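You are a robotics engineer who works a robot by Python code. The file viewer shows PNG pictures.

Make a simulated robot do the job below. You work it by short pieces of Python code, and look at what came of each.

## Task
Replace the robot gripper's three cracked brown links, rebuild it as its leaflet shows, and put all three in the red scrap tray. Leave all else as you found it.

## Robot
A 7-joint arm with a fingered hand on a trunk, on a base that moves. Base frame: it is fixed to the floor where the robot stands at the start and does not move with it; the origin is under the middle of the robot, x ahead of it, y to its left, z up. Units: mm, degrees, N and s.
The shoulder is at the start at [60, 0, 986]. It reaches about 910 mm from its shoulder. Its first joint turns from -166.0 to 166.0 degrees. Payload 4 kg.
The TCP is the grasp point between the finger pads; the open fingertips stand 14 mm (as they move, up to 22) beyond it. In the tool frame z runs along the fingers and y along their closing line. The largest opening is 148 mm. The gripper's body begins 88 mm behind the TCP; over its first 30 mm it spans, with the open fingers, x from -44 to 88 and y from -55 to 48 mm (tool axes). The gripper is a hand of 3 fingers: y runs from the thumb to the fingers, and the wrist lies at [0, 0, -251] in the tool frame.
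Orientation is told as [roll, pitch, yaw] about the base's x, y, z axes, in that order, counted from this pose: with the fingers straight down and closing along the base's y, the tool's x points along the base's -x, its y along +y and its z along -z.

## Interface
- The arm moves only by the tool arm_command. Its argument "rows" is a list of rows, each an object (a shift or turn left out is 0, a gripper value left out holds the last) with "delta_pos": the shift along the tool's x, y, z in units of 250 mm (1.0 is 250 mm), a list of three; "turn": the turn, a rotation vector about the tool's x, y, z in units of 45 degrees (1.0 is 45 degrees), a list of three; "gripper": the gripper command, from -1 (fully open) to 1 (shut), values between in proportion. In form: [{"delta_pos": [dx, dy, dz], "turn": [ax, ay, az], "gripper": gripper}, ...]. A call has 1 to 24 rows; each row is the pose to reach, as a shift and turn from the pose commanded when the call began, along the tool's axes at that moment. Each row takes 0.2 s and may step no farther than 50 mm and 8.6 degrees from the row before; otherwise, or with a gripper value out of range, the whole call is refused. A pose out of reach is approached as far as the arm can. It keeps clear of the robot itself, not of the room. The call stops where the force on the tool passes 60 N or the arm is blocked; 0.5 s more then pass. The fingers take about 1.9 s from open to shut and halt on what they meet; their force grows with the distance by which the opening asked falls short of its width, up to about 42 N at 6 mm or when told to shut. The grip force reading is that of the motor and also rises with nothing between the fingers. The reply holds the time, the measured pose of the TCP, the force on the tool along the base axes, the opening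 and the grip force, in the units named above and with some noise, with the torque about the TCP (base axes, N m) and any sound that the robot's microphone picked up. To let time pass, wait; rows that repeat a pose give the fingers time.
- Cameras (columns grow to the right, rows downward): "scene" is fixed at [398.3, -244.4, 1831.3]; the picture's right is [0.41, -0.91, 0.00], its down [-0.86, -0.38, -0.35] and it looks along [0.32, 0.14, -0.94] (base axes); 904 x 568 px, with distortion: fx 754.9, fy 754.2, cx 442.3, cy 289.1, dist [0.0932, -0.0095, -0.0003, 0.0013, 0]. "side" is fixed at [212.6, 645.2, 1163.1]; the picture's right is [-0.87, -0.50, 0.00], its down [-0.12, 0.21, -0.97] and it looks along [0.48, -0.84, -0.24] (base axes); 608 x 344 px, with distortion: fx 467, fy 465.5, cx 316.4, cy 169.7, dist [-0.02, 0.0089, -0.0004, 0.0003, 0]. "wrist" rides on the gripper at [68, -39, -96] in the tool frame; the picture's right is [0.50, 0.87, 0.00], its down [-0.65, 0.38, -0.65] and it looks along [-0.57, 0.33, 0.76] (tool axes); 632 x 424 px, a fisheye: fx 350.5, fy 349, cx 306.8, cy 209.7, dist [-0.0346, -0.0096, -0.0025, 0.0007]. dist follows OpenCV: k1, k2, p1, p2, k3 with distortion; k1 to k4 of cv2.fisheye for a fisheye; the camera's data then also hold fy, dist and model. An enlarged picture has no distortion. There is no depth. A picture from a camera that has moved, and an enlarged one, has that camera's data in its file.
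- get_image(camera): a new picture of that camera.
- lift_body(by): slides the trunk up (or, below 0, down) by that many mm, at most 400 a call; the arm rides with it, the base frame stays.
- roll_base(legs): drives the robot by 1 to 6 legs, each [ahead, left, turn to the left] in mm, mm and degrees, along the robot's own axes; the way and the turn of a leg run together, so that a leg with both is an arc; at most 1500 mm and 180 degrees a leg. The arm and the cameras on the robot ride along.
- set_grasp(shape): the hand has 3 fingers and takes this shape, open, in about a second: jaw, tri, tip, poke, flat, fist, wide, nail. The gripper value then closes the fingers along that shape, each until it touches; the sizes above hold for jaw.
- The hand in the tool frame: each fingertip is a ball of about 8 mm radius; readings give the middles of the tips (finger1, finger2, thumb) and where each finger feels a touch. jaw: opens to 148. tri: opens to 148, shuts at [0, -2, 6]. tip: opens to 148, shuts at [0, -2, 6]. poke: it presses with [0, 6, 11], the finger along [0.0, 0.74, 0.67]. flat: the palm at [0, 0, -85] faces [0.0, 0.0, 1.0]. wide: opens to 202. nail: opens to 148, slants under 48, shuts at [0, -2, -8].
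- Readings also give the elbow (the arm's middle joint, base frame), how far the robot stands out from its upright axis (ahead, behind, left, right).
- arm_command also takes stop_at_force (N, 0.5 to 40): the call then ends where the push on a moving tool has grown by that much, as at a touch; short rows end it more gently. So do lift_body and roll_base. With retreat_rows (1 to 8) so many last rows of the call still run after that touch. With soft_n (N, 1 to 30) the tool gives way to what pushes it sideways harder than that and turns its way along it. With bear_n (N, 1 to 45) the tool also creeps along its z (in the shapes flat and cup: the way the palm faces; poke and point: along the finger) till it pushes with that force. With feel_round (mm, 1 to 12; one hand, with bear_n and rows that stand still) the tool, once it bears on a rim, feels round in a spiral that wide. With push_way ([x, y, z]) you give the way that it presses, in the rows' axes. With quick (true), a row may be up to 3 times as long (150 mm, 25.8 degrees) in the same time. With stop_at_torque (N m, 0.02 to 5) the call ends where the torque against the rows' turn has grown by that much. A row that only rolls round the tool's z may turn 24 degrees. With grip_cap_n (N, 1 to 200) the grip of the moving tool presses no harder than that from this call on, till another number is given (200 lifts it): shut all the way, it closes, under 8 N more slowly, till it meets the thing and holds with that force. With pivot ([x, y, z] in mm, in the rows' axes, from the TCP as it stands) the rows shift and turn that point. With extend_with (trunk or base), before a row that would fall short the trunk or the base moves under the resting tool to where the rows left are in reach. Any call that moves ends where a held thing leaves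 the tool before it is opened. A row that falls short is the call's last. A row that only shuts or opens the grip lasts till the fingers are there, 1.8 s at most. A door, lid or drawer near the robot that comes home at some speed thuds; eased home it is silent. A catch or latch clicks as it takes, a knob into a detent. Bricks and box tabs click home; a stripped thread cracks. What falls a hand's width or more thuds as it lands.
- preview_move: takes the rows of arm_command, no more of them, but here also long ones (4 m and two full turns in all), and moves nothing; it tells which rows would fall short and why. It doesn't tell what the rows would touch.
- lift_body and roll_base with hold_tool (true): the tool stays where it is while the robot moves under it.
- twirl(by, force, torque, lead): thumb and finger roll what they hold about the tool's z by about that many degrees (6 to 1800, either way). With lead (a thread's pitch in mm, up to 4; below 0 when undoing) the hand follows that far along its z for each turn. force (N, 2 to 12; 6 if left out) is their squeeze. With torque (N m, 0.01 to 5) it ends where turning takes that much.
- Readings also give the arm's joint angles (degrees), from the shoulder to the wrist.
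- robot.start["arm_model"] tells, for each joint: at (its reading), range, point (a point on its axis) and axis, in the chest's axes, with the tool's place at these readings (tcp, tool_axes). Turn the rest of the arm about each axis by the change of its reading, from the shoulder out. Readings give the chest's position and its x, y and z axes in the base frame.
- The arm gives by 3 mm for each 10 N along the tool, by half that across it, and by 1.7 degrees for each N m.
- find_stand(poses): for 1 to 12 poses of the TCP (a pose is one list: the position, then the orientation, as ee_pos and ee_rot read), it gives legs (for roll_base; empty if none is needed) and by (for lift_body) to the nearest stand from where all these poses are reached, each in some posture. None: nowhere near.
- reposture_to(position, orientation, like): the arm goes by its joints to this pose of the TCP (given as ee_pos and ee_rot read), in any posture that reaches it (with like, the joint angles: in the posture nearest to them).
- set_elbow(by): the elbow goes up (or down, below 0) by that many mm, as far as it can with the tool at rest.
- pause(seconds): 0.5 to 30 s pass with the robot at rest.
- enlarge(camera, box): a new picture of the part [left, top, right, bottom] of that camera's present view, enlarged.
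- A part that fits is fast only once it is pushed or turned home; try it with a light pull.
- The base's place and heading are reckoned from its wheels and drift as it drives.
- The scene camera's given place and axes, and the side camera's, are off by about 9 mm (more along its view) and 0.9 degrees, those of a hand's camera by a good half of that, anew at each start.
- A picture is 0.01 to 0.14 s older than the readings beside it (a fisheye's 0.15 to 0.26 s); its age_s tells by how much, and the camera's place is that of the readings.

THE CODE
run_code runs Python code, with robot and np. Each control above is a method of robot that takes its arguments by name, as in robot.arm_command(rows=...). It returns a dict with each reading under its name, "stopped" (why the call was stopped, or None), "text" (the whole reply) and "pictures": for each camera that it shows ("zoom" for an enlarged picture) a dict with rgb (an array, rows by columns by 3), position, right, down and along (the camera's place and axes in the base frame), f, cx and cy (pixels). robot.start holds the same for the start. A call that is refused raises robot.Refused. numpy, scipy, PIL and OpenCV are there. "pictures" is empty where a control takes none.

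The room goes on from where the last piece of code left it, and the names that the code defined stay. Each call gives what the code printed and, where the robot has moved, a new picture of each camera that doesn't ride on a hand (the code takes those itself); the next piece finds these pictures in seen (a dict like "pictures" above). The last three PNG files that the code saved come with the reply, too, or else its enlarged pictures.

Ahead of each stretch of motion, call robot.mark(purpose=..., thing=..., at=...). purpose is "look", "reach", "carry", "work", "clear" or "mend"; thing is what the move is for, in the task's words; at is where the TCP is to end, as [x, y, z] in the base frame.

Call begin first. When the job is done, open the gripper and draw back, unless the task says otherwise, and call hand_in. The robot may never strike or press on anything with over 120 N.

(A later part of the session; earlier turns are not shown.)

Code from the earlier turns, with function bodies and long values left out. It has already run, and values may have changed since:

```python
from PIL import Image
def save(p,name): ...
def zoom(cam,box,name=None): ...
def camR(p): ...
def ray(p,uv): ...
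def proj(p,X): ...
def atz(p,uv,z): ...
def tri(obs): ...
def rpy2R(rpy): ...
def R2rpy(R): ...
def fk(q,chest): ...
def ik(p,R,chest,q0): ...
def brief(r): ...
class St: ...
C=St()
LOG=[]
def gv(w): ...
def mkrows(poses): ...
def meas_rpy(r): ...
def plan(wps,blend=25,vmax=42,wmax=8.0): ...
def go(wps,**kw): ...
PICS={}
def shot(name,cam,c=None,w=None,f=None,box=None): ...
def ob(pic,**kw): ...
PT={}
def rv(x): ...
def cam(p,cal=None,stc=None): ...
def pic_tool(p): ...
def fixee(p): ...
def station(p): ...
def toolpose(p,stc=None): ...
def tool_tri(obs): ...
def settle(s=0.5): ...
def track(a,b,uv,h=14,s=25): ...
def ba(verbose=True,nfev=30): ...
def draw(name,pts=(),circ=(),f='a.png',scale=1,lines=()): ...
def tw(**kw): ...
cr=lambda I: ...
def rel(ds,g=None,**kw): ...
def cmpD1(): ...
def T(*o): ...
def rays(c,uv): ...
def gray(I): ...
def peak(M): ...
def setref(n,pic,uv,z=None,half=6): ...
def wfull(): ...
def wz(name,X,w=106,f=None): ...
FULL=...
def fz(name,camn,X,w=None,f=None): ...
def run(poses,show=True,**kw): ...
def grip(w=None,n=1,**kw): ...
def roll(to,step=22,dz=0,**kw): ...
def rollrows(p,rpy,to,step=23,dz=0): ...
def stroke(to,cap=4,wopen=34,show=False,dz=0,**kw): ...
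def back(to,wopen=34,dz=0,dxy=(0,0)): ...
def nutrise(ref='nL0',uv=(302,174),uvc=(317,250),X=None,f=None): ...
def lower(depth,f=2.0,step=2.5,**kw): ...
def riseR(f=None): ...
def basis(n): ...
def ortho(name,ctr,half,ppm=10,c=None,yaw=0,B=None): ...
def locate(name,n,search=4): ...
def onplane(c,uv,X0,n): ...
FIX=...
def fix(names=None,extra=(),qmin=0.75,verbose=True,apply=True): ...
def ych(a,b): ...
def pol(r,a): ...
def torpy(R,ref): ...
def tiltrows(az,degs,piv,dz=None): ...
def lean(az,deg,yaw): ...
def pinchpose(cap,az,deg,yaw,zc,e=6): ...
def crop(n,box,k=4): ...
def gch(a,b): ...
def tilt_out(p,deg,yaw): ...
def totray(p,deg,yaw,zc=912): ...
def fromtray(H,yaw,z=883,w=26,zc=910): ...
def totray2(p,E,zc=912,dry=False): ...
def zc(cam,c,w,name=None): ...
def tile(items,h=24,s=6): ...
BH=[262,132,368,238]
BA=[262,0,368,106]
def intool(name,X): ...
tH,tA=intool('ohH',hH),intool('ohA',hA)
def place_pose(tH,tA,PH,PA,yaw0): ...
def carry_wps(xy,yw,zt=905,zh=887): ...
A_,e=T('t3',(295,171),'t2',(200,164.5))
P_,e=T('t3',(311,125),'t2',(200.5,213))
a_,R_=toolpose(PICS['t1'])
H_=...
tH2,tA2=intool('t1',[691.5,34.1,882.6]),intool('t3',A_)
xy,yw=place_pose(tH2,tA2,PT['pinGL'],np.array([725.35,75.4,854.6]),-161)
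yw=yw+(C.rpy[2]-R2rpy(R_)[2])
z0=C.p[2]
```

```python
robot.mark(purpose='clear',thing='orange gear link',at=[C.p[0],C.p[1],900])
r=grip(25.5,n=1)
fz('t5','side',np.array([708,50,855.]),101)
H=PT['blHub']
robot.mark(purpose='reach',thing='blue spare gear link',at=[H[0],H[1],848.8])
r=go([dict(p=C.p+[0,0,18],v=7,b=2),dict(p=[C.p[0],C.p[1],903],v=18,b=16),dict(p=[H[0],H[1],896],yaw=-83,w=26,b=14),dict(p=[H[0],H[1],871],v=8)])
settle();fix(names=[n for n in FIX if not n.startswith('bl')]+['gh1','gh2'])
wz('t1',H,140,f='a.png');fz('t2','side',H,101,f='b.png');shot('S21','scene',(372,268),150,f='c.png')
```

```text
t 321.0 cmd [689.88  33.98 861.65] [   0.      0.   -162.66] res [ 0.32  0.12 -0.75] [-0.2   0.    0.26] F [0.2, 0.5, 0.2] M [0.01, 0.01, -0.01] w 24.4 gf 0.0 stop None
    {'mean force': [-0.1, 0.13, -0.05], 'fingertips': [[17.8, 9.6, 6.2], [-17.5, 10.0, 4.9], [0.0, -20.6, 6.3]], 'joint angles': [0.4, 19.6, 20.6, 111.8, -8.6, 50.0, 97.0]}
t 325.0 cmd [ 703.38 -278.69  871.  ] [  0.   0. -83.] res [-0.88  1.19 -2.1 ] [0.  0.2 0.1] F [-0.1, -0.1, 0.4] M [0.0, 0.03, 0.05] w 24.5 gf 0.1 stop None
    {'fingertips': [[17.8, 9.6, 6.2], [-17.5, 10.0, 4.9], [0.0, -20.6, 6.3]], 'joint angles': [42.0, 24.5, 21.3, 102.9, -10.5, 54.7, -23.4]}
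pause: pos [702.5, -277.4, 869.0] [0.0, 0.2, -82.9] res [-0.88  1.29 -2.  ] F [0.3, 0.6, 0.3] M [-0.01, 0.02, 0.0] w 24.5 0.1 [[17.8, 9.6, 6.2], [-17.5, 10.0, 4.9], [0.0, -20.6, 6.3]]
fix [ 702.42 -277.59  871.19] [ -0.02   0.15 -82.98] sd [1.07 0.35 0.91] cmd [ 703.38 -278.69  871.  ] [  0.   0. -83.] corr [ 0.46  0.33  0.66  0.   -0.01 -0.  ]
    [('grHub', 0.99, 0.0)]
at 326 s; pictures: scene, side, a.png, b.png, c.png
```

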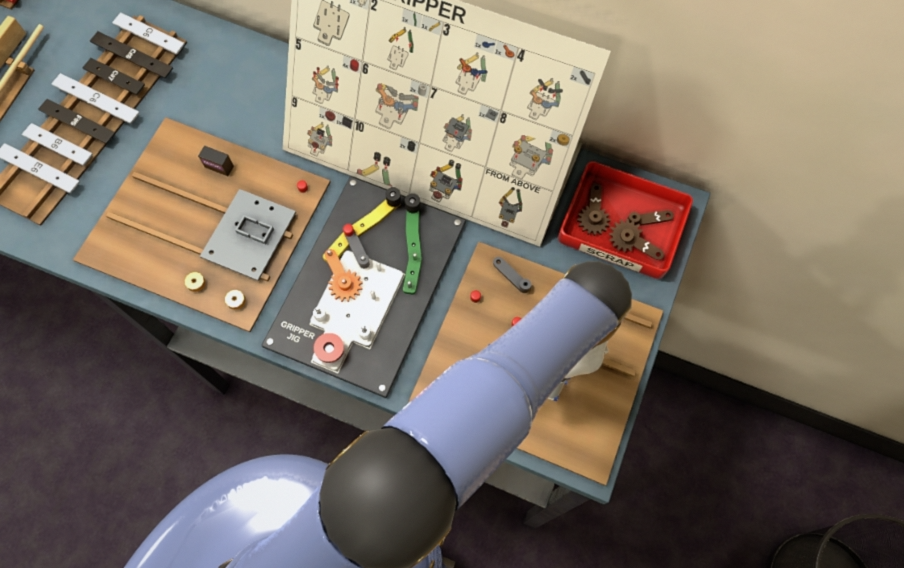

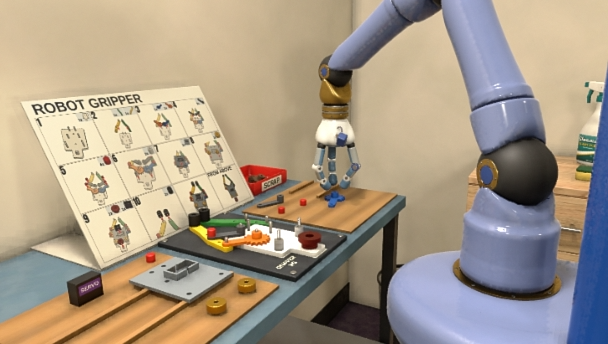

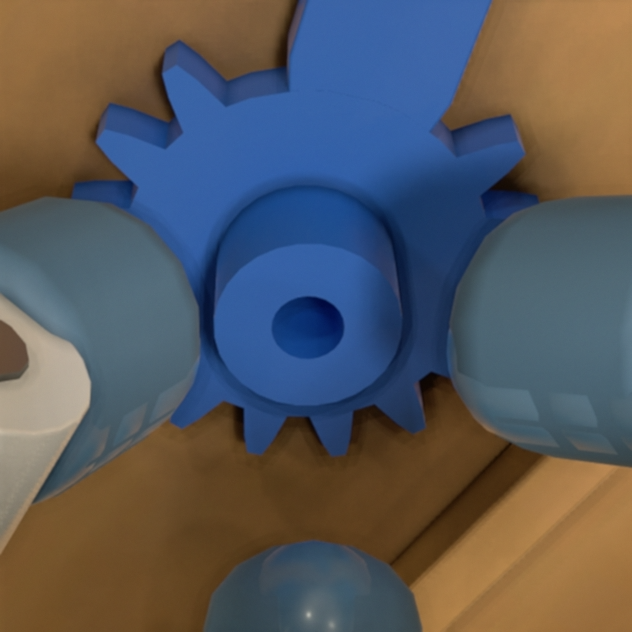

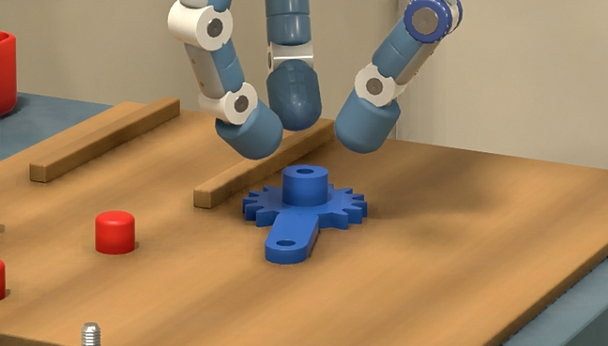

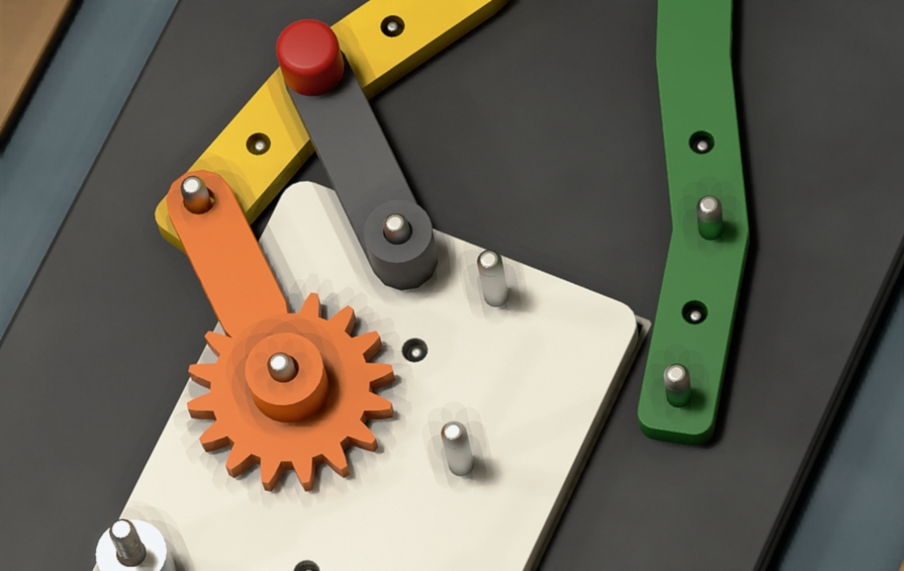

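```python
print(atz(cam('t2'),(304.5,170.5),845.3),atz(cam('t2'),(286,243),833.45),PT['blHub'],PT['blHole'])
fix(extra=[('t1','blHub',(308,327.5))])
H=PT['blHub']
if np.linalg.norm((atz(cam('t2'),(304.5,170.5),845.3)-H)[:2])<2:
    r=go([dict(p=[H[0],H[1],862],yaw=-83,v=7,b=2),dict(p=[H[0],H[1],849.0],v=6)])
    settle();fix(names=[n for n in FIX if n!='blHub']);shot('t1','wrist',box=BH,f='a.png');print(atz(cam('t1'),(316,316),845.3))
```

```text
[ 703.2  -278.37  845.3 ] [ 684.34 -228.34  833.45] [ 703.38 -278.69  845.24] [ 684.86 -228.88  833.43]
fix [ 702.86 -277.63  870.91] [ -0.02   0.14 -82.95] sd [0.23 0.17 0.37] cmd [ 703.38 -278.69  871.  ] [  0.   0. -83.] corr [ 0.89  0.3   0.38 -0.   -0.    0.03]
    [('blHole', 0.93, 0.2), ('blHub', 0.81, 0.1), ('grHub', 0.99, 0.1), ('blHub', 1.0, 0.3)]
t 327.0 cmd [ 703.38 -278.69  849.  ] [  0.   0. -83.] res [ 0.52 -1.21 -1.  ] [0.  0.2 0. ] F [0.6, 0.3, -0.6] M [0.0, -0.02, 0.02] w 24.5 gf 0.1 stop None
    {'fingertips': [[17.8, 9.6, 6.2], [-17.5, 10.0, 4.9], [0.0, -20.6, 6.3]], 'joint angles': [41.5, 26.6, 20.6, 103.8, -11.4, 51.6, -22.9]}
pause: pos [703.9, -279.9, 848.0] [0.0, 0.2, -83.0] res [ 0.52 -1.21 -1.  ] F [-0.5, -0.2, 0.7] M [0.0, 0.01, -0.01] w 24.5 0.1 [[17.8, 9.6, 6.2], [-17.5, 10.0, 4.9], [0.0, -20.6, 6.3]]
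fix [ 703.7  -279.72  849.25] [  0.03   0.15 -82.95] sd [0.28 0.17 0.43] cmd [ 703.38 -278.69  849.  ] [  0.   0. -83.] corr [-0.61  0.43  0.45  0.   -0.    0.02]
    [('blHole', 0.94, 0.0), ('grHub', 0.99, 0.1)]
[ 703.69 -279.86  845.3 ]
at 327 s; pictures: scene, side, a.png
```

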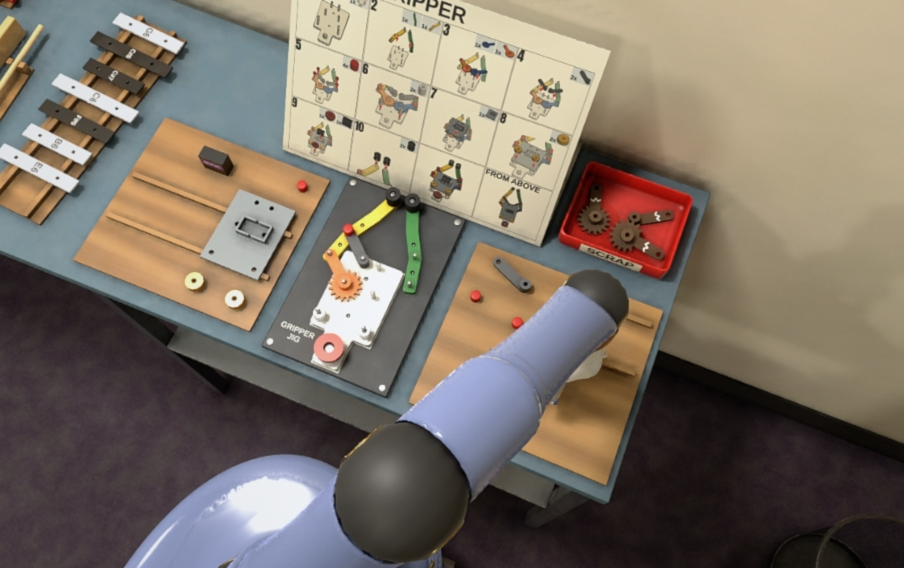

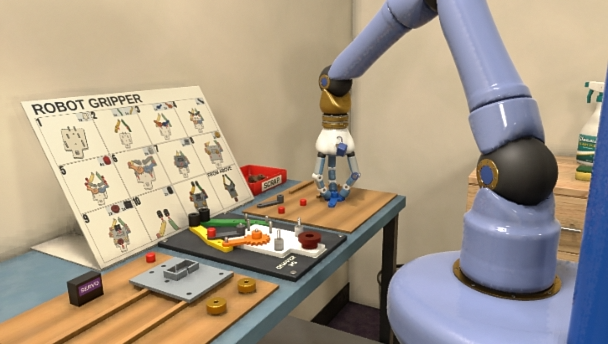

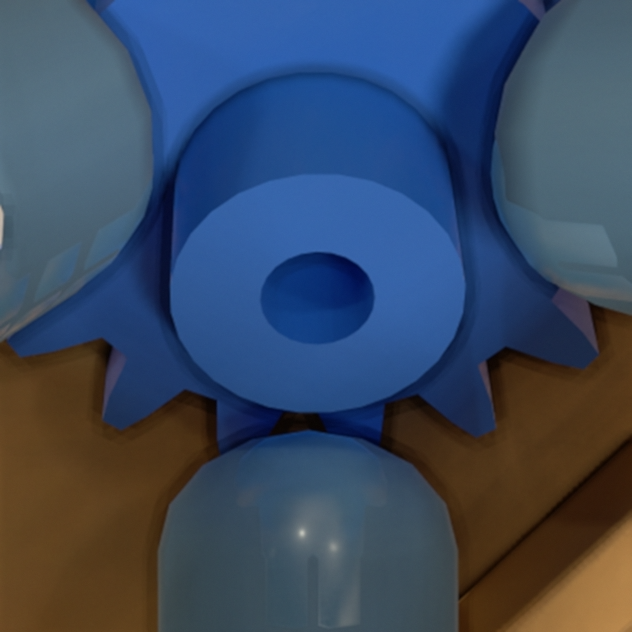

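```python
r=run([(np.array([703.4,-279.0,849.0]),C.rpy.copy(),1.0)]*3,grip_cap_n=3)
for n in ['blHub','blHole']: FIX.remove(n)
fz('t2','side',H,101,f='c.png')
wfull();BB=[315,0,421,106]
shot('bhH','wrist',box=BH,f='a.png');shot('bhA','wrist',box=BB,f='b.png')
```

```text
t 328.8 cmd [ 703.4 -279.   849. ] [  0.   0. -83.] res [ 0.1  0.2 -1. ] [0.  0.2 0.1] F [-0.3, -0.3, 0.1] M [-0.01, -0.05, 0.01] w 13.1 gf 2.5 stop None
    {'mean force': [-0.03, 0.23, 0.26], 'fingertips': [[13.5, 7.9, 6.7], [-13.5, 7.0, 5.5], [0.4, -13.9, 5.9]], 'touch': [[8.1, 3.6, 5.5], [-8.3, 3.7, 5.9], [0.3, -7.8, 6.1]], 'joint angles': [41.5, 26.5, 20.6, 104.0, -11.4, 51.5, -22.8]}
at 329 s; pictures: scene, side, c.png, a.png, b.png
```

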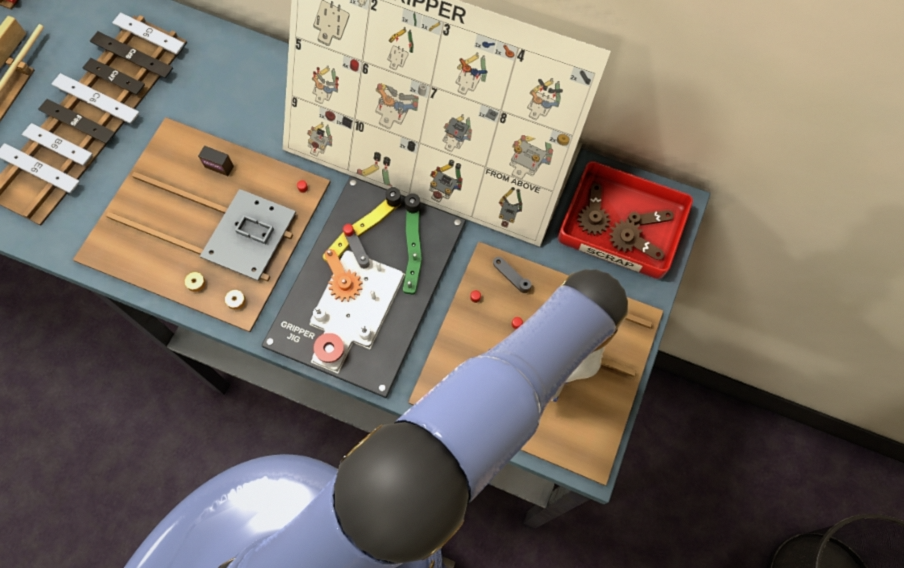

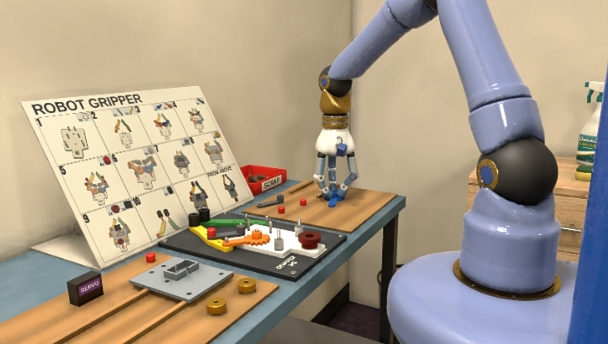

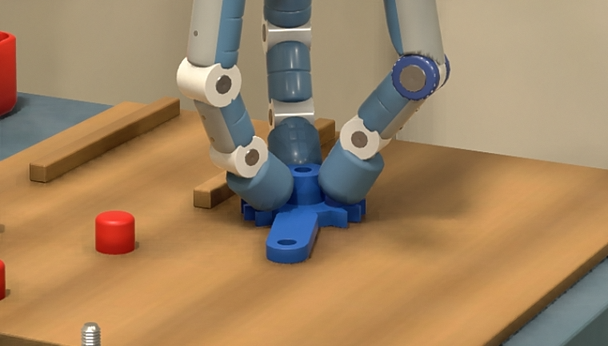

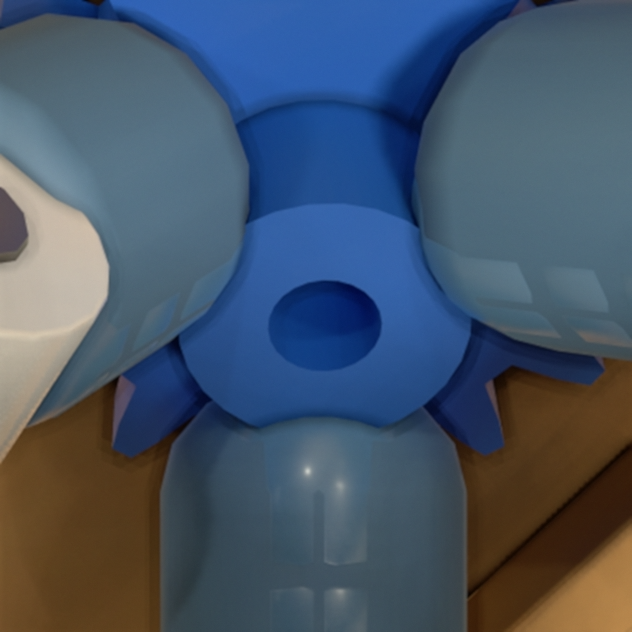

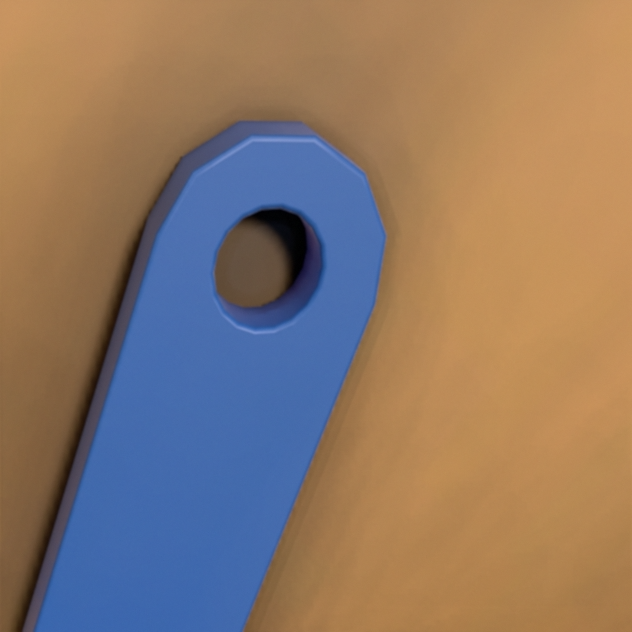

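```python
PT['blHub']=atz(cam('t2'),(302.5,169.8),845.3);PT['blHole']=atz(cam('t2'),(287,242),833.45);print(PT['blHub'],PT['blHole'])
fix(extra=[('bhH','blHub',(325,325)),('bhA','blHole',(268.5,268.5))],apply=False)
hH=atz(cam('bhH'),(325,325),845.3);hA=atz(cam('bhA'),(268.5,268.5),833.45);print(hH,hA,np.linalg.norm((hH-hA)[:2]))
tH,tA=intool('bhH',hH),intool('bhA',hA);print(tH,tA)
xy,yw=place_pose(tH,tA,PT['pinGR'],PT['pinGr'],-240);print(xy,yw)
ps=plan(carry_wps(xy,yw,zh=888.5),wmax=8.45);print(len(ps));print(robot.preview_move(rows=mkrows(ps[:24]))['text'][:400])
```

```text
[ 704.3  -278.81  845.3 ] [ 684.57 -229.55  833.45]
fix [ 703.53 -278.71  848.9 ] [  0.01   0.18 -82.91] sd [0.24 0.15 0.35] cmd [ 703.4 -279.   849. ] [  0.   0. -83.] corr [-0.25  0.34  0.44  0.   -0.01  0.  ]
    [('grHub', 0.99, 0.1), ('blHub', 1.0, 0.1), ('blHole', 1.0, 0.1)]
[ 704.22 -278.86  845.3 ] [ 684.71 -229.53  833.45] 53.043649464791905
[-0.24  0.66  3.6 ] [ 51.08 -12.61  15.61]
[694.33  -9.83] -240.78561823184015
24
every row is in reach
fingertips at the last pose, as now bent (base frame): [[694.0, -25.0, 882.0], [682.0, -2.0, 882.0], [707.0, -3.0, 882.0]]
at 329 s; pictures: scene, side, 793_zoom.png
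```

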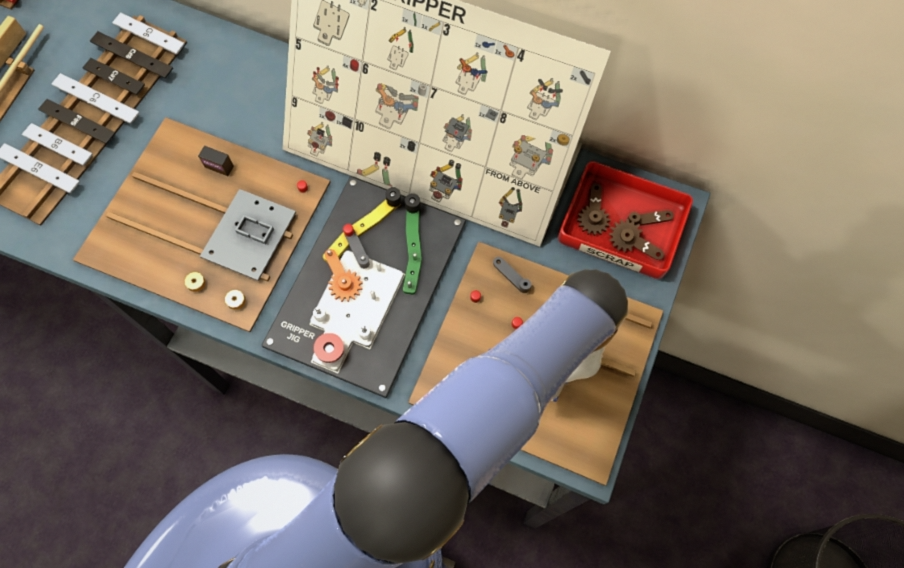

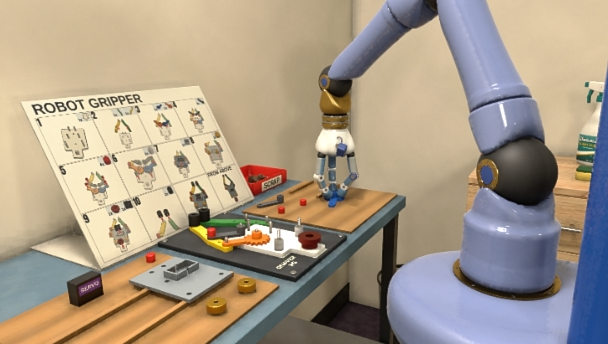

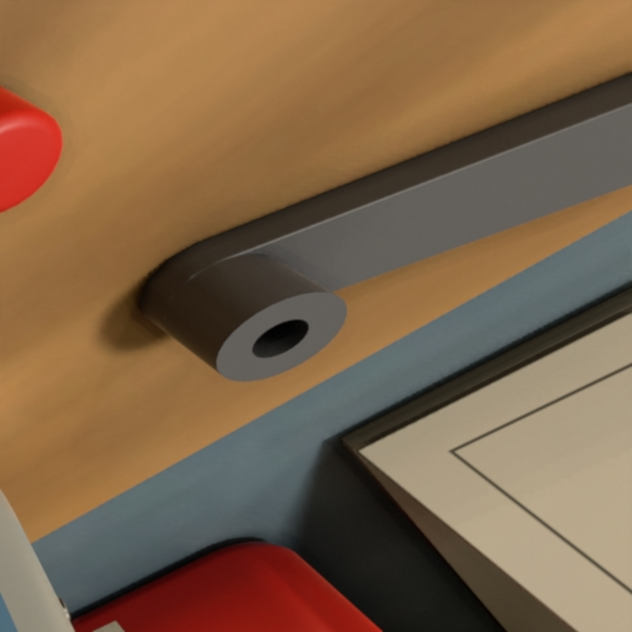

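```python
robot.mark(purpose='carry',thing='blue gear link onto the right gear pin and green finger pin',at=[xy[0],xy[1],861.5])
r=go(carry_wps(xy,yw,zh=888.5),wmax=8.45)
settle();fix(names=FIX+['gh1','yh1','yh2'])
shot('t1','wrist',box=BH);shot('t3','wrist',box=BB,f='b.png');fz('t2','side',np.array([708,-20,862.]),101,f='c.png');shot('t0','wrist',f='a.png')
print('hub',track('bhH','t1',(325,325),50,30),'arm',track('bhA','t3',(268,268),100,40))
```

```text
t 333.9 cmd [694.33  -9.83 888.5 ] [   0.      0.   -240.79] res [ 0.67 -0.07 -0.6 ] [0.2  0.   0.09] F [-0.5, 0.4, 0.0] M [0.0, 0.02, -0.02] w 13.4 gf 3.1 stop None
    {'fingertips': [[13.2, 7.5, 5.7], [-13.5, 7.0, 5.5], [-0.1, -15.6, 5.7]], 'touch': [[8.1, 4.6, 6.2], [-7.9, 3.0, 5.7], [-0.1, -9.0, 5.8]], 'joint angles': [-3.9, 15.7, 8.4, 111.0, -2.8, 53.7, 164.2]}
pause: pos [694.9, -10.0, 888.2] [0.1, 0.0, 119.4] res [ 0.57 -0.17 -0.3 ] F [0.3, 0.1, -0.5] M [-0.04, 0.05, -0.01] w 13.4 3.1 [[13.2, 7.5, 5.7], [-13.5, 7.0, 5.5], [-0.1, -15.6, 5.7]]
fix [696.07 -10.06 888.25] [  0.05   0.04 119.45] sd [0.24 0.31 0.4 ] cmd [694.33  -9.83 888.5 ] [   0.      0.   -240.79] corr [ 1.08 -0.03  0.35 -0.01 -0.04  0.04]
    [('txtG', 0.97, 0.2), ('rRL', 0.94, 0.4), ('yh1', 0.88, 0.1), ('yh2', 0.86, 0.3)]
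hub (array([313.91, 319.19]), np.float32(0.8781688)) arm (array([278.97, 308.  ]), np.float32(0.11943585))
at 334 s; pictures: scene, side, b.png, c.png, a.png
```

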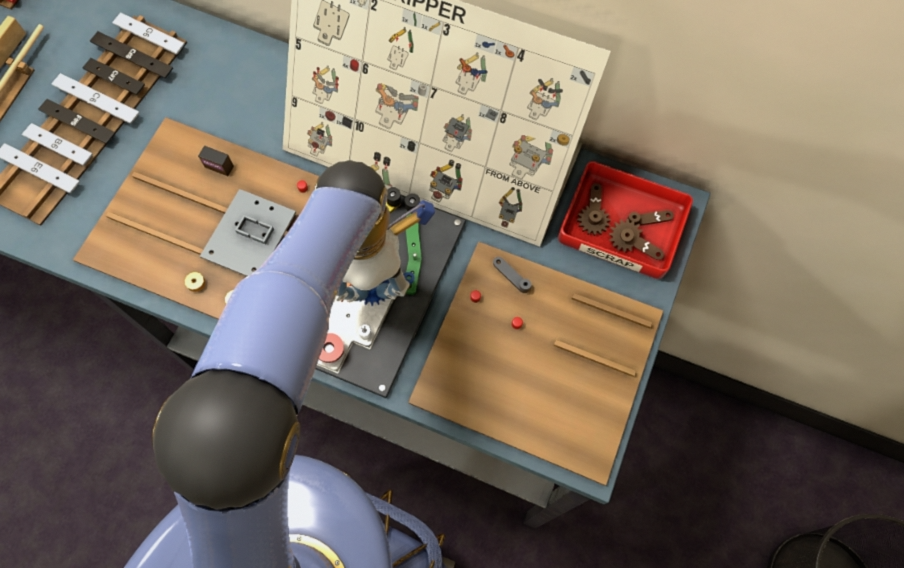

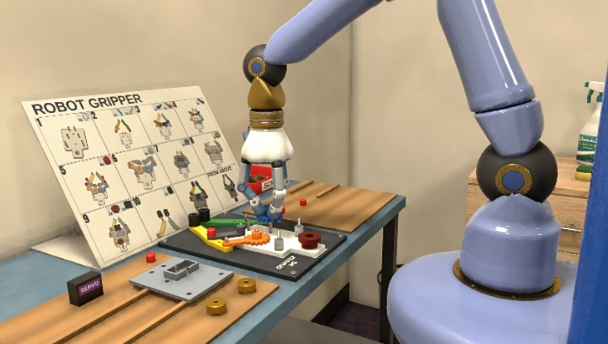

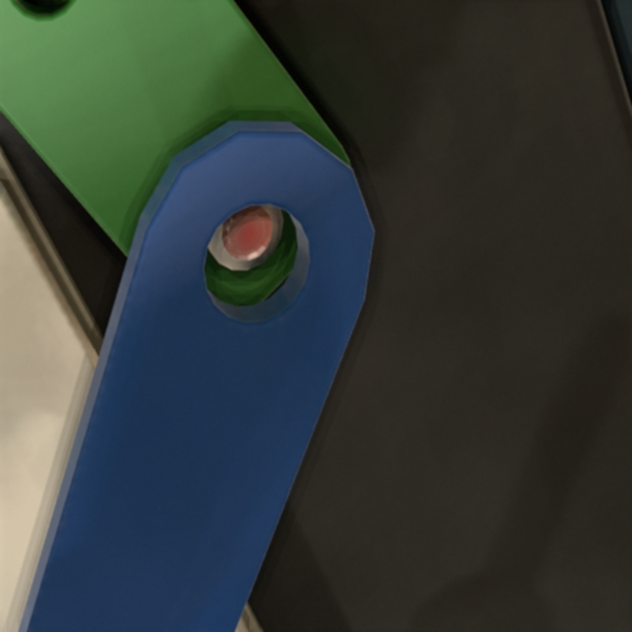

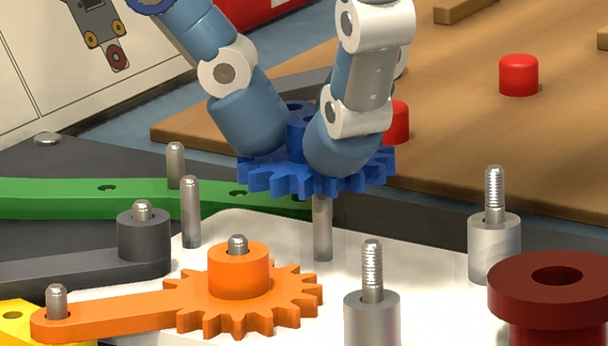

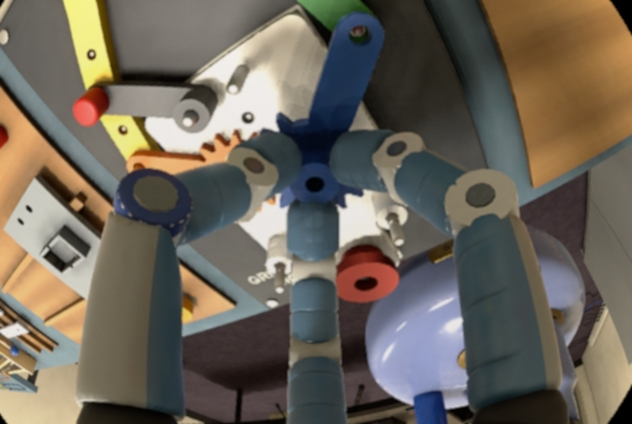

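```python
Image.fromarray(crop('t2',(200,60,440,230),4)).save('a.png')
Image.fromarray(np.hstack([np.asarray(PICS['bhH']['rgb']),np.asarray(PICS['t1']['rgb'])])).save('b.png')
fz('t4','scene',np.array([705,-20,865.]),150,f='c.png')
a_,R_=toolpose(PICS['t1']);print('pred',a_+R_@tH,a_+R_@tA,proj(cam('t2'),a_+R_@tH),proj(cam('t2'),a_+R_@tA))
print('pin',atz(cam('t3'),(247,234),854.6),PT['pinGr'])
for z_ in (872.6,870,868,866,864): X=atz(cam('t3'),(257,263.5),z_);print(z_,X,proj(cam('t2'),X),np.linalg.norm(X-cam('t3')['position']))
print(np.linalg.norm(hA-cam('bhA')['position']))
```

```text
pred [695.37 -10.17 884.65] [732.15 -48.35 872.66] [315.92 117.87] [292.94 100.74]
pin [730.29 -48.54 854.6 ] [730.4 -48.4 854.6]
872.6 [732.81 -47.81 872.6 ] [290.29 101.08] 114.7305722633857
870 [732.12 -47.89 870.  ] [292.42 109.05] 117.42209224796653
868 [731.58 -47.95 868.  ] [294.07 115.17] 119.49249223610558
866 [731.05 -48.02 866.  ] [295.71 121.29] 121.56289222424465
864 [730.52 -48.08 864.  ] [297.34 127.41] 123.6332922123837
114.85490335659902
at 334 s; pictures: a.png, b.png, c.png
```

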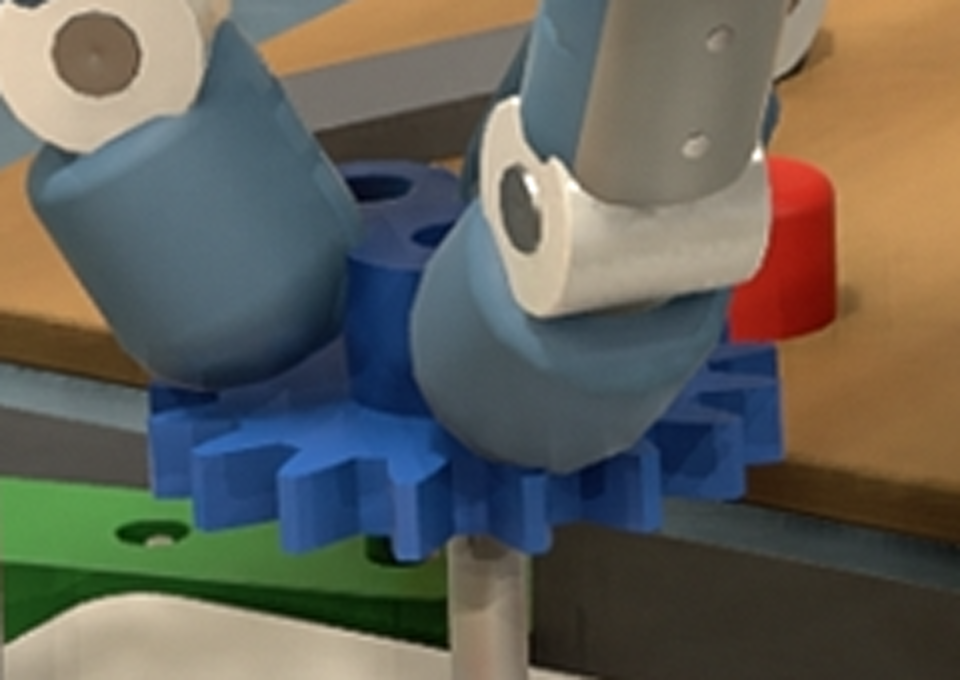

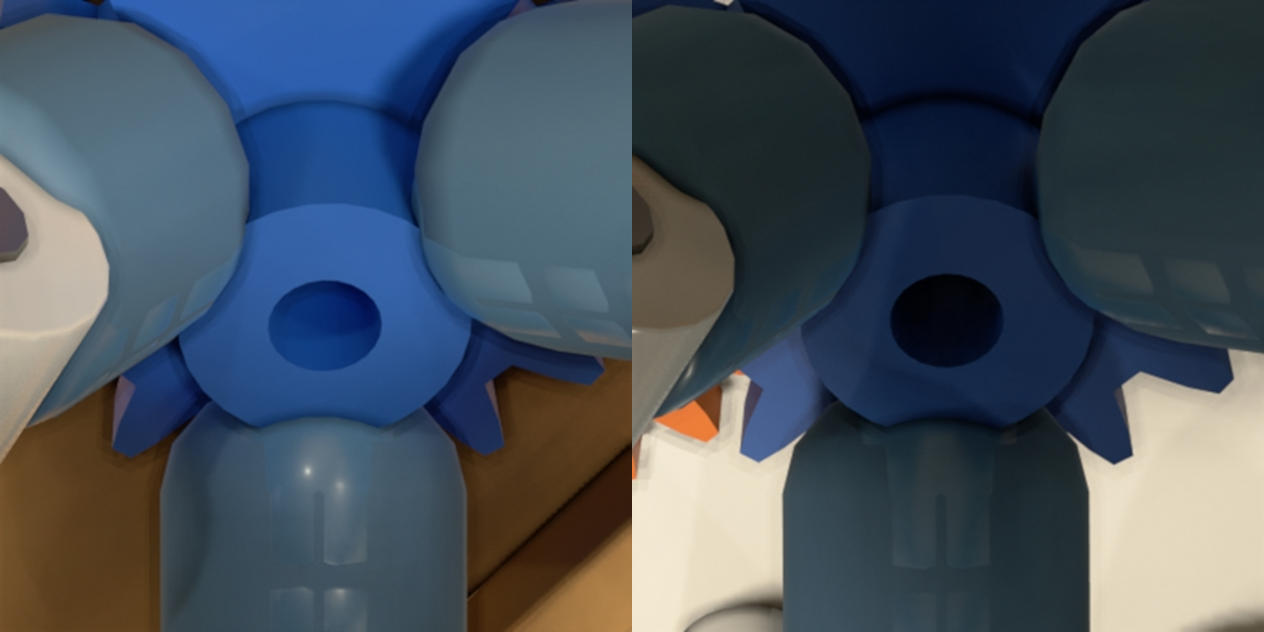

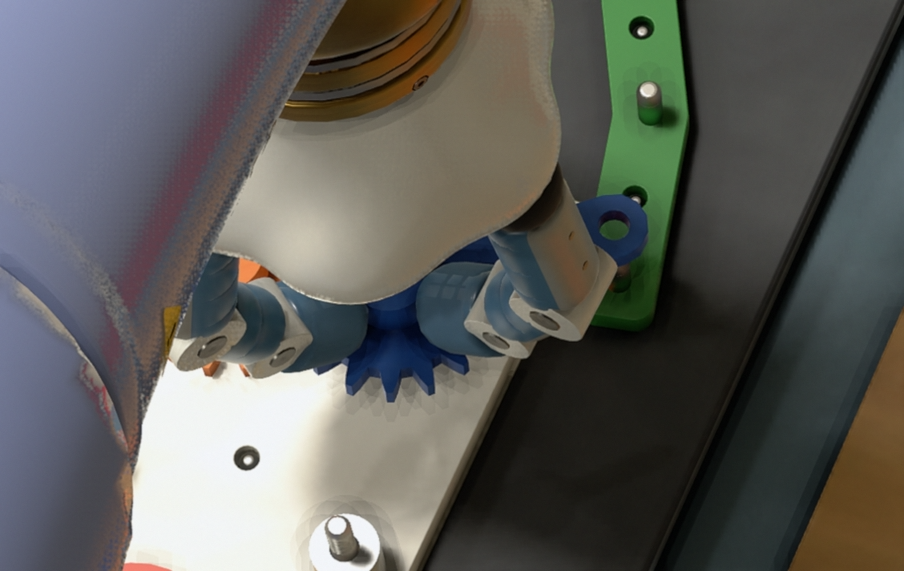

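```python
A_,e=T('t3',(257,263.5),'t2',(293,106.7),'t4',(614,225));print('arm',A_,e)
H_,e=T('t1',(314.5,320),'t2',(312.7,118.7));print('hub',H_,e,np.linalg.norm(A_-H_))
draw('t2',pts=[PT['pinGR']-[0,0,z_] for z_ in (0,10,22)]+[PT['pinGL'],PT['pinLR']],circ=[(H_-[0,0,12],24),(H_-[0,0,18],24),(H_,9)],f='b.png',scale=2)
draw('t4',pts=[PT['pinGf']],circ=[(H_-[0,0,12],24),(H_-[0,0,12],9)],f='a.png',scale=1.3)
```

```text
arm [732.1  -47.9  870.71] [0.2, 0.17, 0.11]
hub [696.05  -9.66 884.47] [0.16, 0.16] 54.32863430791285
at 334 s; pictures: b.png, a.png
```

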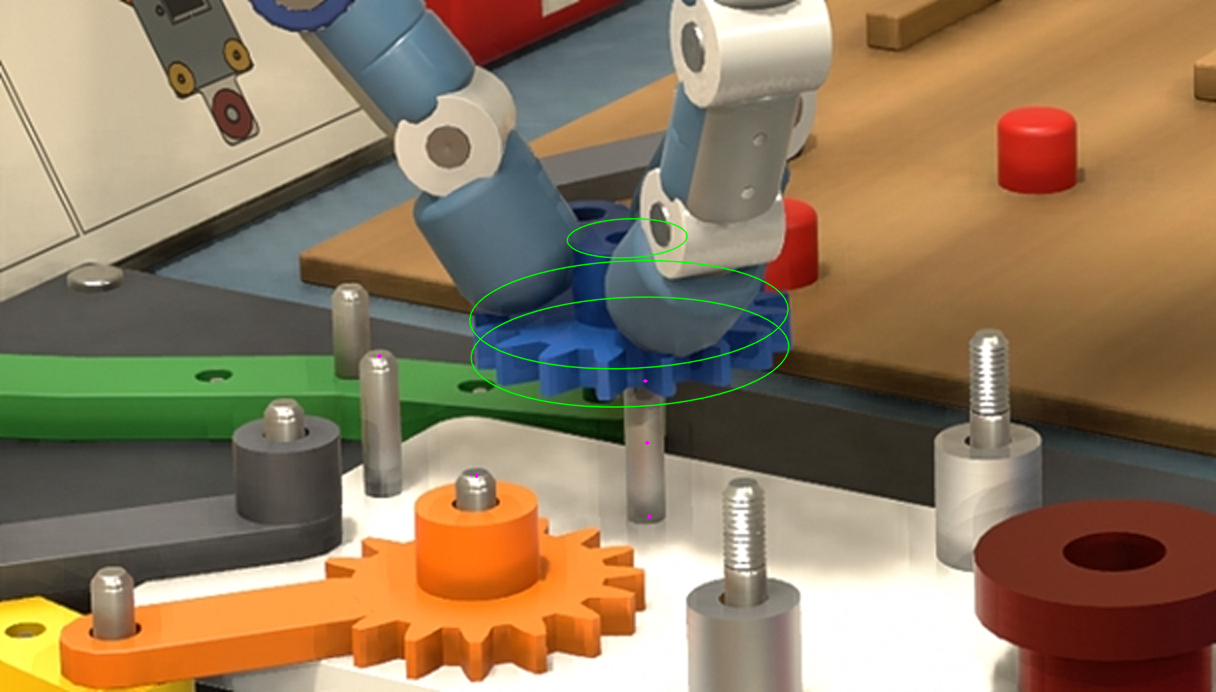

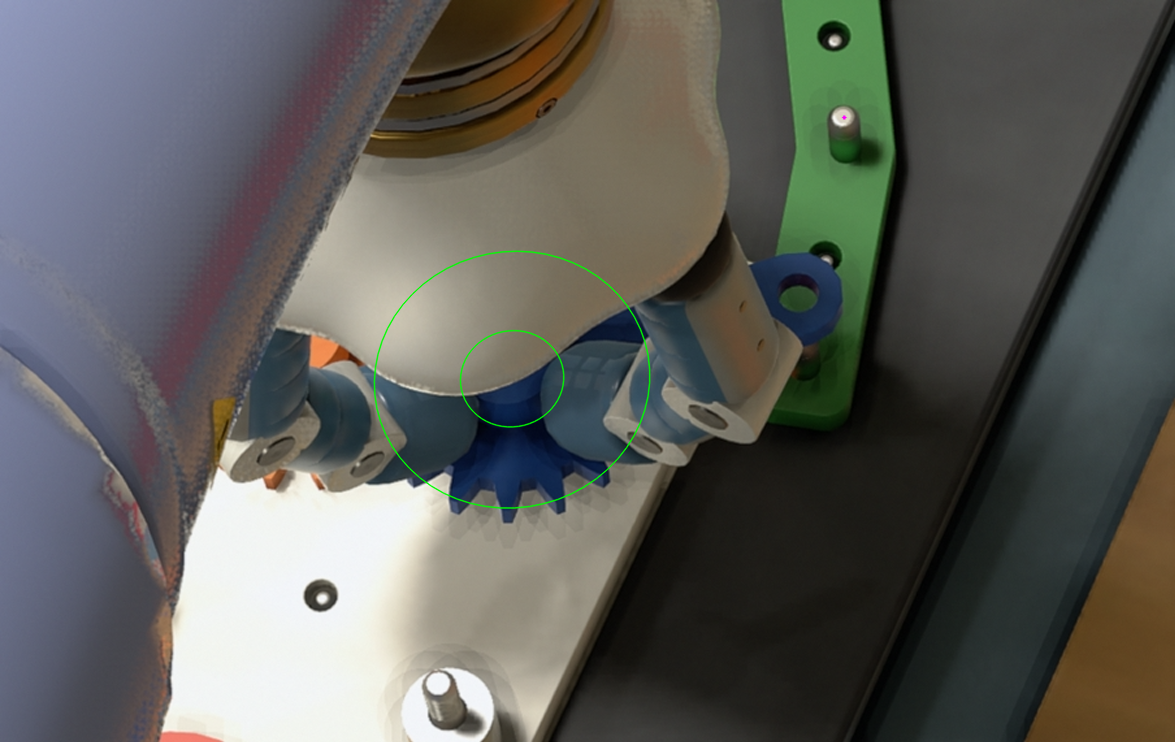

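```python
c=cam('S21');Oc=atz(c,(284,370),857.3);print(Oc)
az=lambda v:np.degrees(np.arctan2(v[1],v[0]))
print('orange teeth',[round(az(atz(c,uv,845.5)-Oc),1) for uv in [(393,368),(391,406),(374,440),(343,466),(307,482),(268,481),(379,335),(350,308),(312,294)]],'line',az(PT['pinGR']-PT['pinGL']))
c=cam('t4');Bc=H_+[-0.3,0.3,-12]
print('blue teeth',[round(az(atz(c,np.array(uv)/1.3,873.2)-Bc),1) for uv in [(507,510),(455,502),(561,501),(606,476)]],'line',az(PT['pinGL']-PT['pinGR']))
```

```text
[692.29  33.48 857.3 ]
orange teeth [np.float64(-53.1), np.float64(-75.8), np.float64(-97.9), np.float64(-121.0), np.float64(-143.2), np.float64(-165.3), np.float64(-31.7), np.float64(-8.3), np.float64(14.9)] line -88.17756731236716
blue teeth [np.float64(-154.2), np.float64(-175.6), np.float64(-132.2), np.float64(-111.8)] line 91.82243268763285
at 334 s; pictures: none, as the robot has not moved
```

```python
z0=C.p[2];q=C.p+[-1.65,-0.5,0];yw=C.rpy[2]-0.4
r=go([dict(p=[q[0],q[1],z0-2],yaw=yw,v=2.5,b=0.5),dict(p=[q[0],q[1],z0-25.5],v=3.5)],stop_at_force=3)
fz('t2','side',np.array([705,0,855.]),101,f='b.png');shot('t0','wrist',f='a.png')
```

```text
t 337.2 cmd [694.42 -10.56 862.75] [   0.      0.   -241.19] res [-1.12  1.76 -0.45] [0.2  0.   0.19] F [0.5, -0.3, 1.5] M [0.01, -0.05, -0.01] w 13.6 gf 3.0 stop stopped in row 10: the force on the tool changed by as much as was asked; the commanded pose now lies on the row's line, as far along as the tool got
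    {'fingertips': [[10.4, 6.3, 4.7], [-10.8, 6.2, 4.9], [0.0, -12.3, 5.4]], 'touch': [[7.7, 3.8, 5.0], [-7.9, 3.0, 5.3], [-1.4, -8.6, 7.0]], 'joint angles': [-4.3, 17.5, 7.9, 113.2, -3.1, 49.6, 164.8]}
at 337 s; pictures: scene, side, b.png, a.png
```

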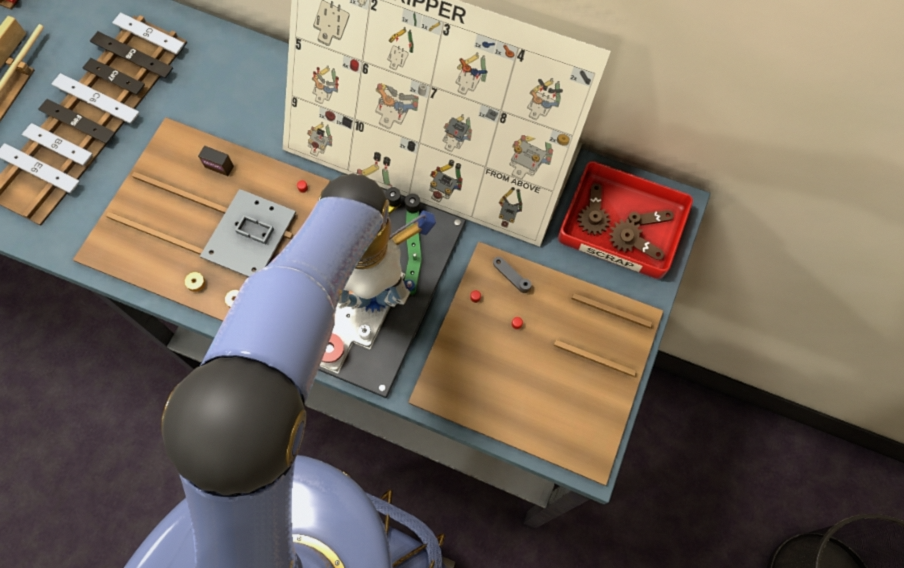

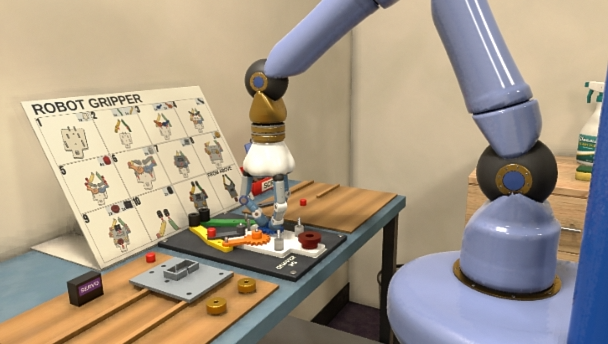

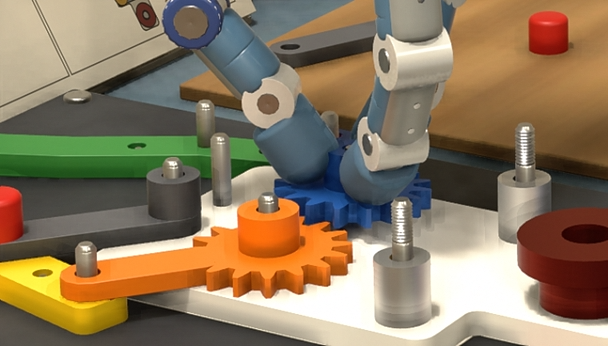

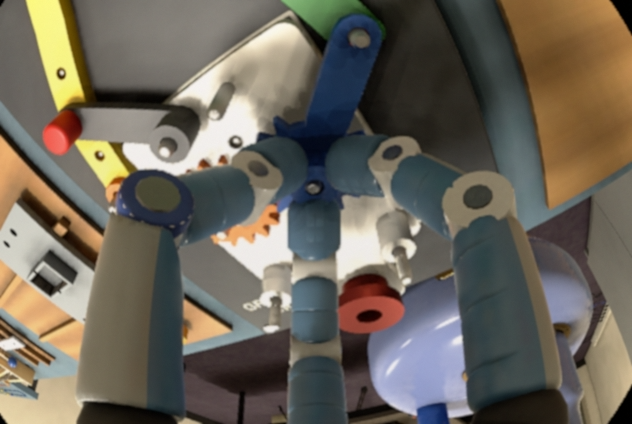

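```python
fix(names=FIX+['gh1','yh1','yh2'])
shot('t1','wrist',box=[180,110,380,250],f='a.png');shot('t3','wrist',box=BB,f='b.png')
shot('t2','side',proj(cam(FULL['side']),np.array([693,8,846.])),50,f='c.png')
print(LOG[-1]['r']['text'])
```

```text
fix [694.46 -11.14 864.42] [  0.09  -0.02 119.01] sd [0.23 0.33 0.37] cmd [694.42 -10.56 862.75] [   0.      0.   -241.19] corr [ 1.08 -1.62  0.9  -0.01 -0.04  0.05]
    [('txtG', 0.78, 0.3), ('rRL', 0.75, 0.4), ('yh1', 0.86, 0.1), ('yh2', 0.86, 0.3)]
time_s: 337.2
ee_pos: [693.3, -8.8, 862.3]
ee_rot: [0.2, 0.0, 119.0]
wrist_force: [0.5, -0.3, 1.5]
moment: [0.01, -0.05, -0.01]
gripper_width: 13.6
gripper_force: 3.0
shape: jaw
fingertips: [[10.4, 6.3, 4.7], [-10.8, 6.2, 4.9], [0.0, -12.3, 5.4]]
touch: [[7.7, 3.8, 5.0], [-7.9, 3.0, 5.3], [-1.4, -8.6, 7.0]]
joint angles: [-4.3, 17.5, 7.9, 113.2, -3.1, 49.6, 164.8]
elbow: [432.2, -76.9, 1295.3]
joints allow a turn about the tool's z of: [10.0, -360.0]
trunk travel left (down, up): [-421.0, 169.0]
robot x, y, heading: [235.4, -84.5, 0.4]
stands out: [552.0, 351.0, 314.0, 314.0]
chest position: [237.1, -87.9, 986.1]
chest axes: [[1.0, -0.0007, 0.0], [0.0007, 1.0, -0.0001], [0.0, 0.0001, 1.0]]
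stopped in row 10: the force on the tool changed by as much as was asked; the commanded pose now lies on the row's line, as far along as the tool got
at 337 s; pictures: a.png, b.png, c.png
```

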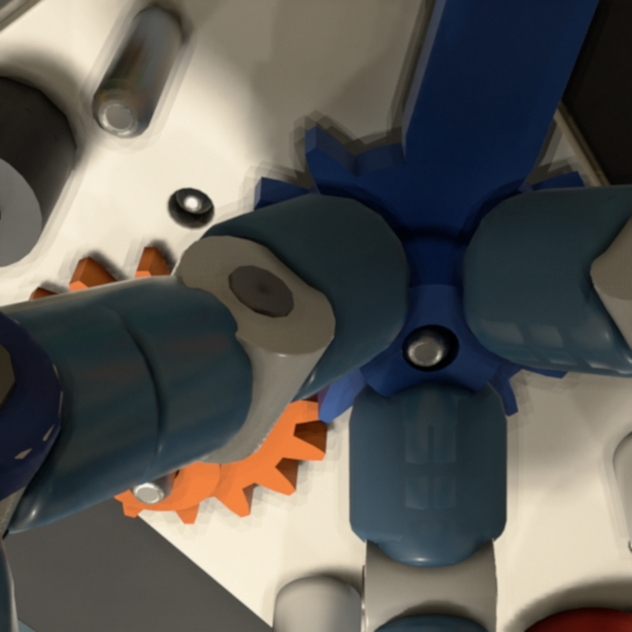

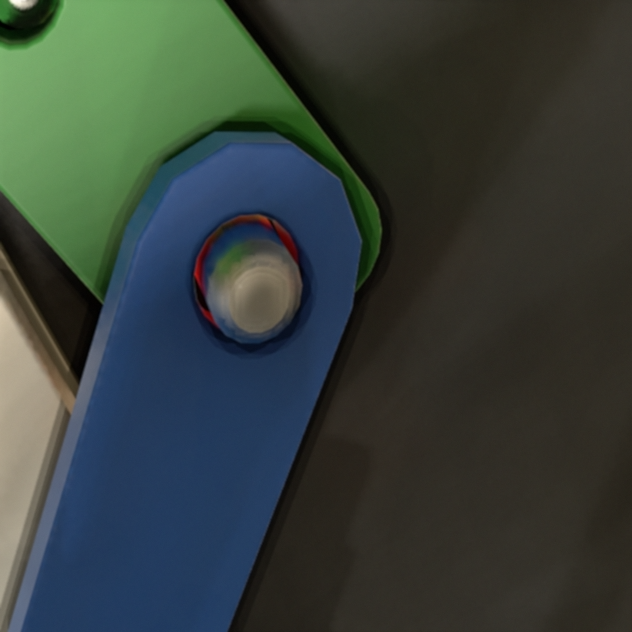

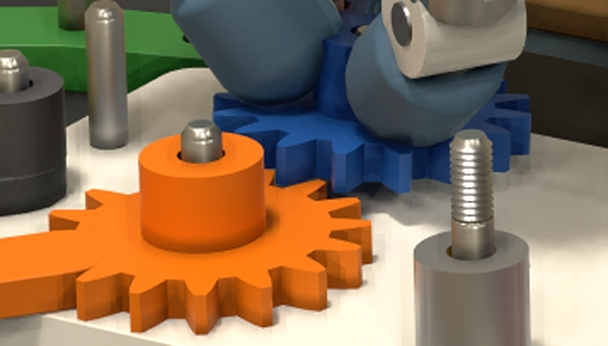

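```python
shot('t4','scene',proj(cam(FULL['scene']),np.array([693,8,846.])),80,f='a.png')
c=cam('t2')
def zat(c,uv,xy):
    o,d=ray(c,uv);t=np.dot(np.array(xy)-o[:2],d[:2])/np.dot(d[:2],d[:2]);return o+t*d
B0=np.array([693.8,-10.2])
for a,uv in [(93.3,(284,187)),(115.8,(341,194)),(138.3,(404,193))]: print(a,zat(c,uv,B0+pol(24,a)[:2]),B0+pol(24,a)[:2])
for a,uv in [(93.3,(282,146)),(115.8,(340,153)),(138.3,(403,152))]: print(a,zat(c,uv,B0+pol(24,a)[:2]))
Image.fromarray(crop('t2',(200,100,440,240),4)).save('b.png')
print('hub',atz(cam('t1'),(431,347),862),'pin',atz(cam('t1'),(427,349),862),'arm',atz(cam('t3'),(247,283),849),'pin',atz(cam('t3'),(258,297),854.6))
```

```text
93.3 [692.77  14.03 845.51] [692.42  13.76]
115.8 [684.01  11.89 845.42] [683.35  11.41]
138.3 [676.65   6.32 845.09] [675.88   5.77]
93.3 [692.85  14.09 851.96]
115.8 [683.98  11.87 851.85]
138.3 [676.64   6.31 851.54]
hub [694.18 -10.79 862.  ] pin [694.16 -10.24 862.  ] arm [730.23 -48.09 849.  ] pin [730.66 -48.25 854.6 ]
at 337 s; pictures: a.png, b.png
```

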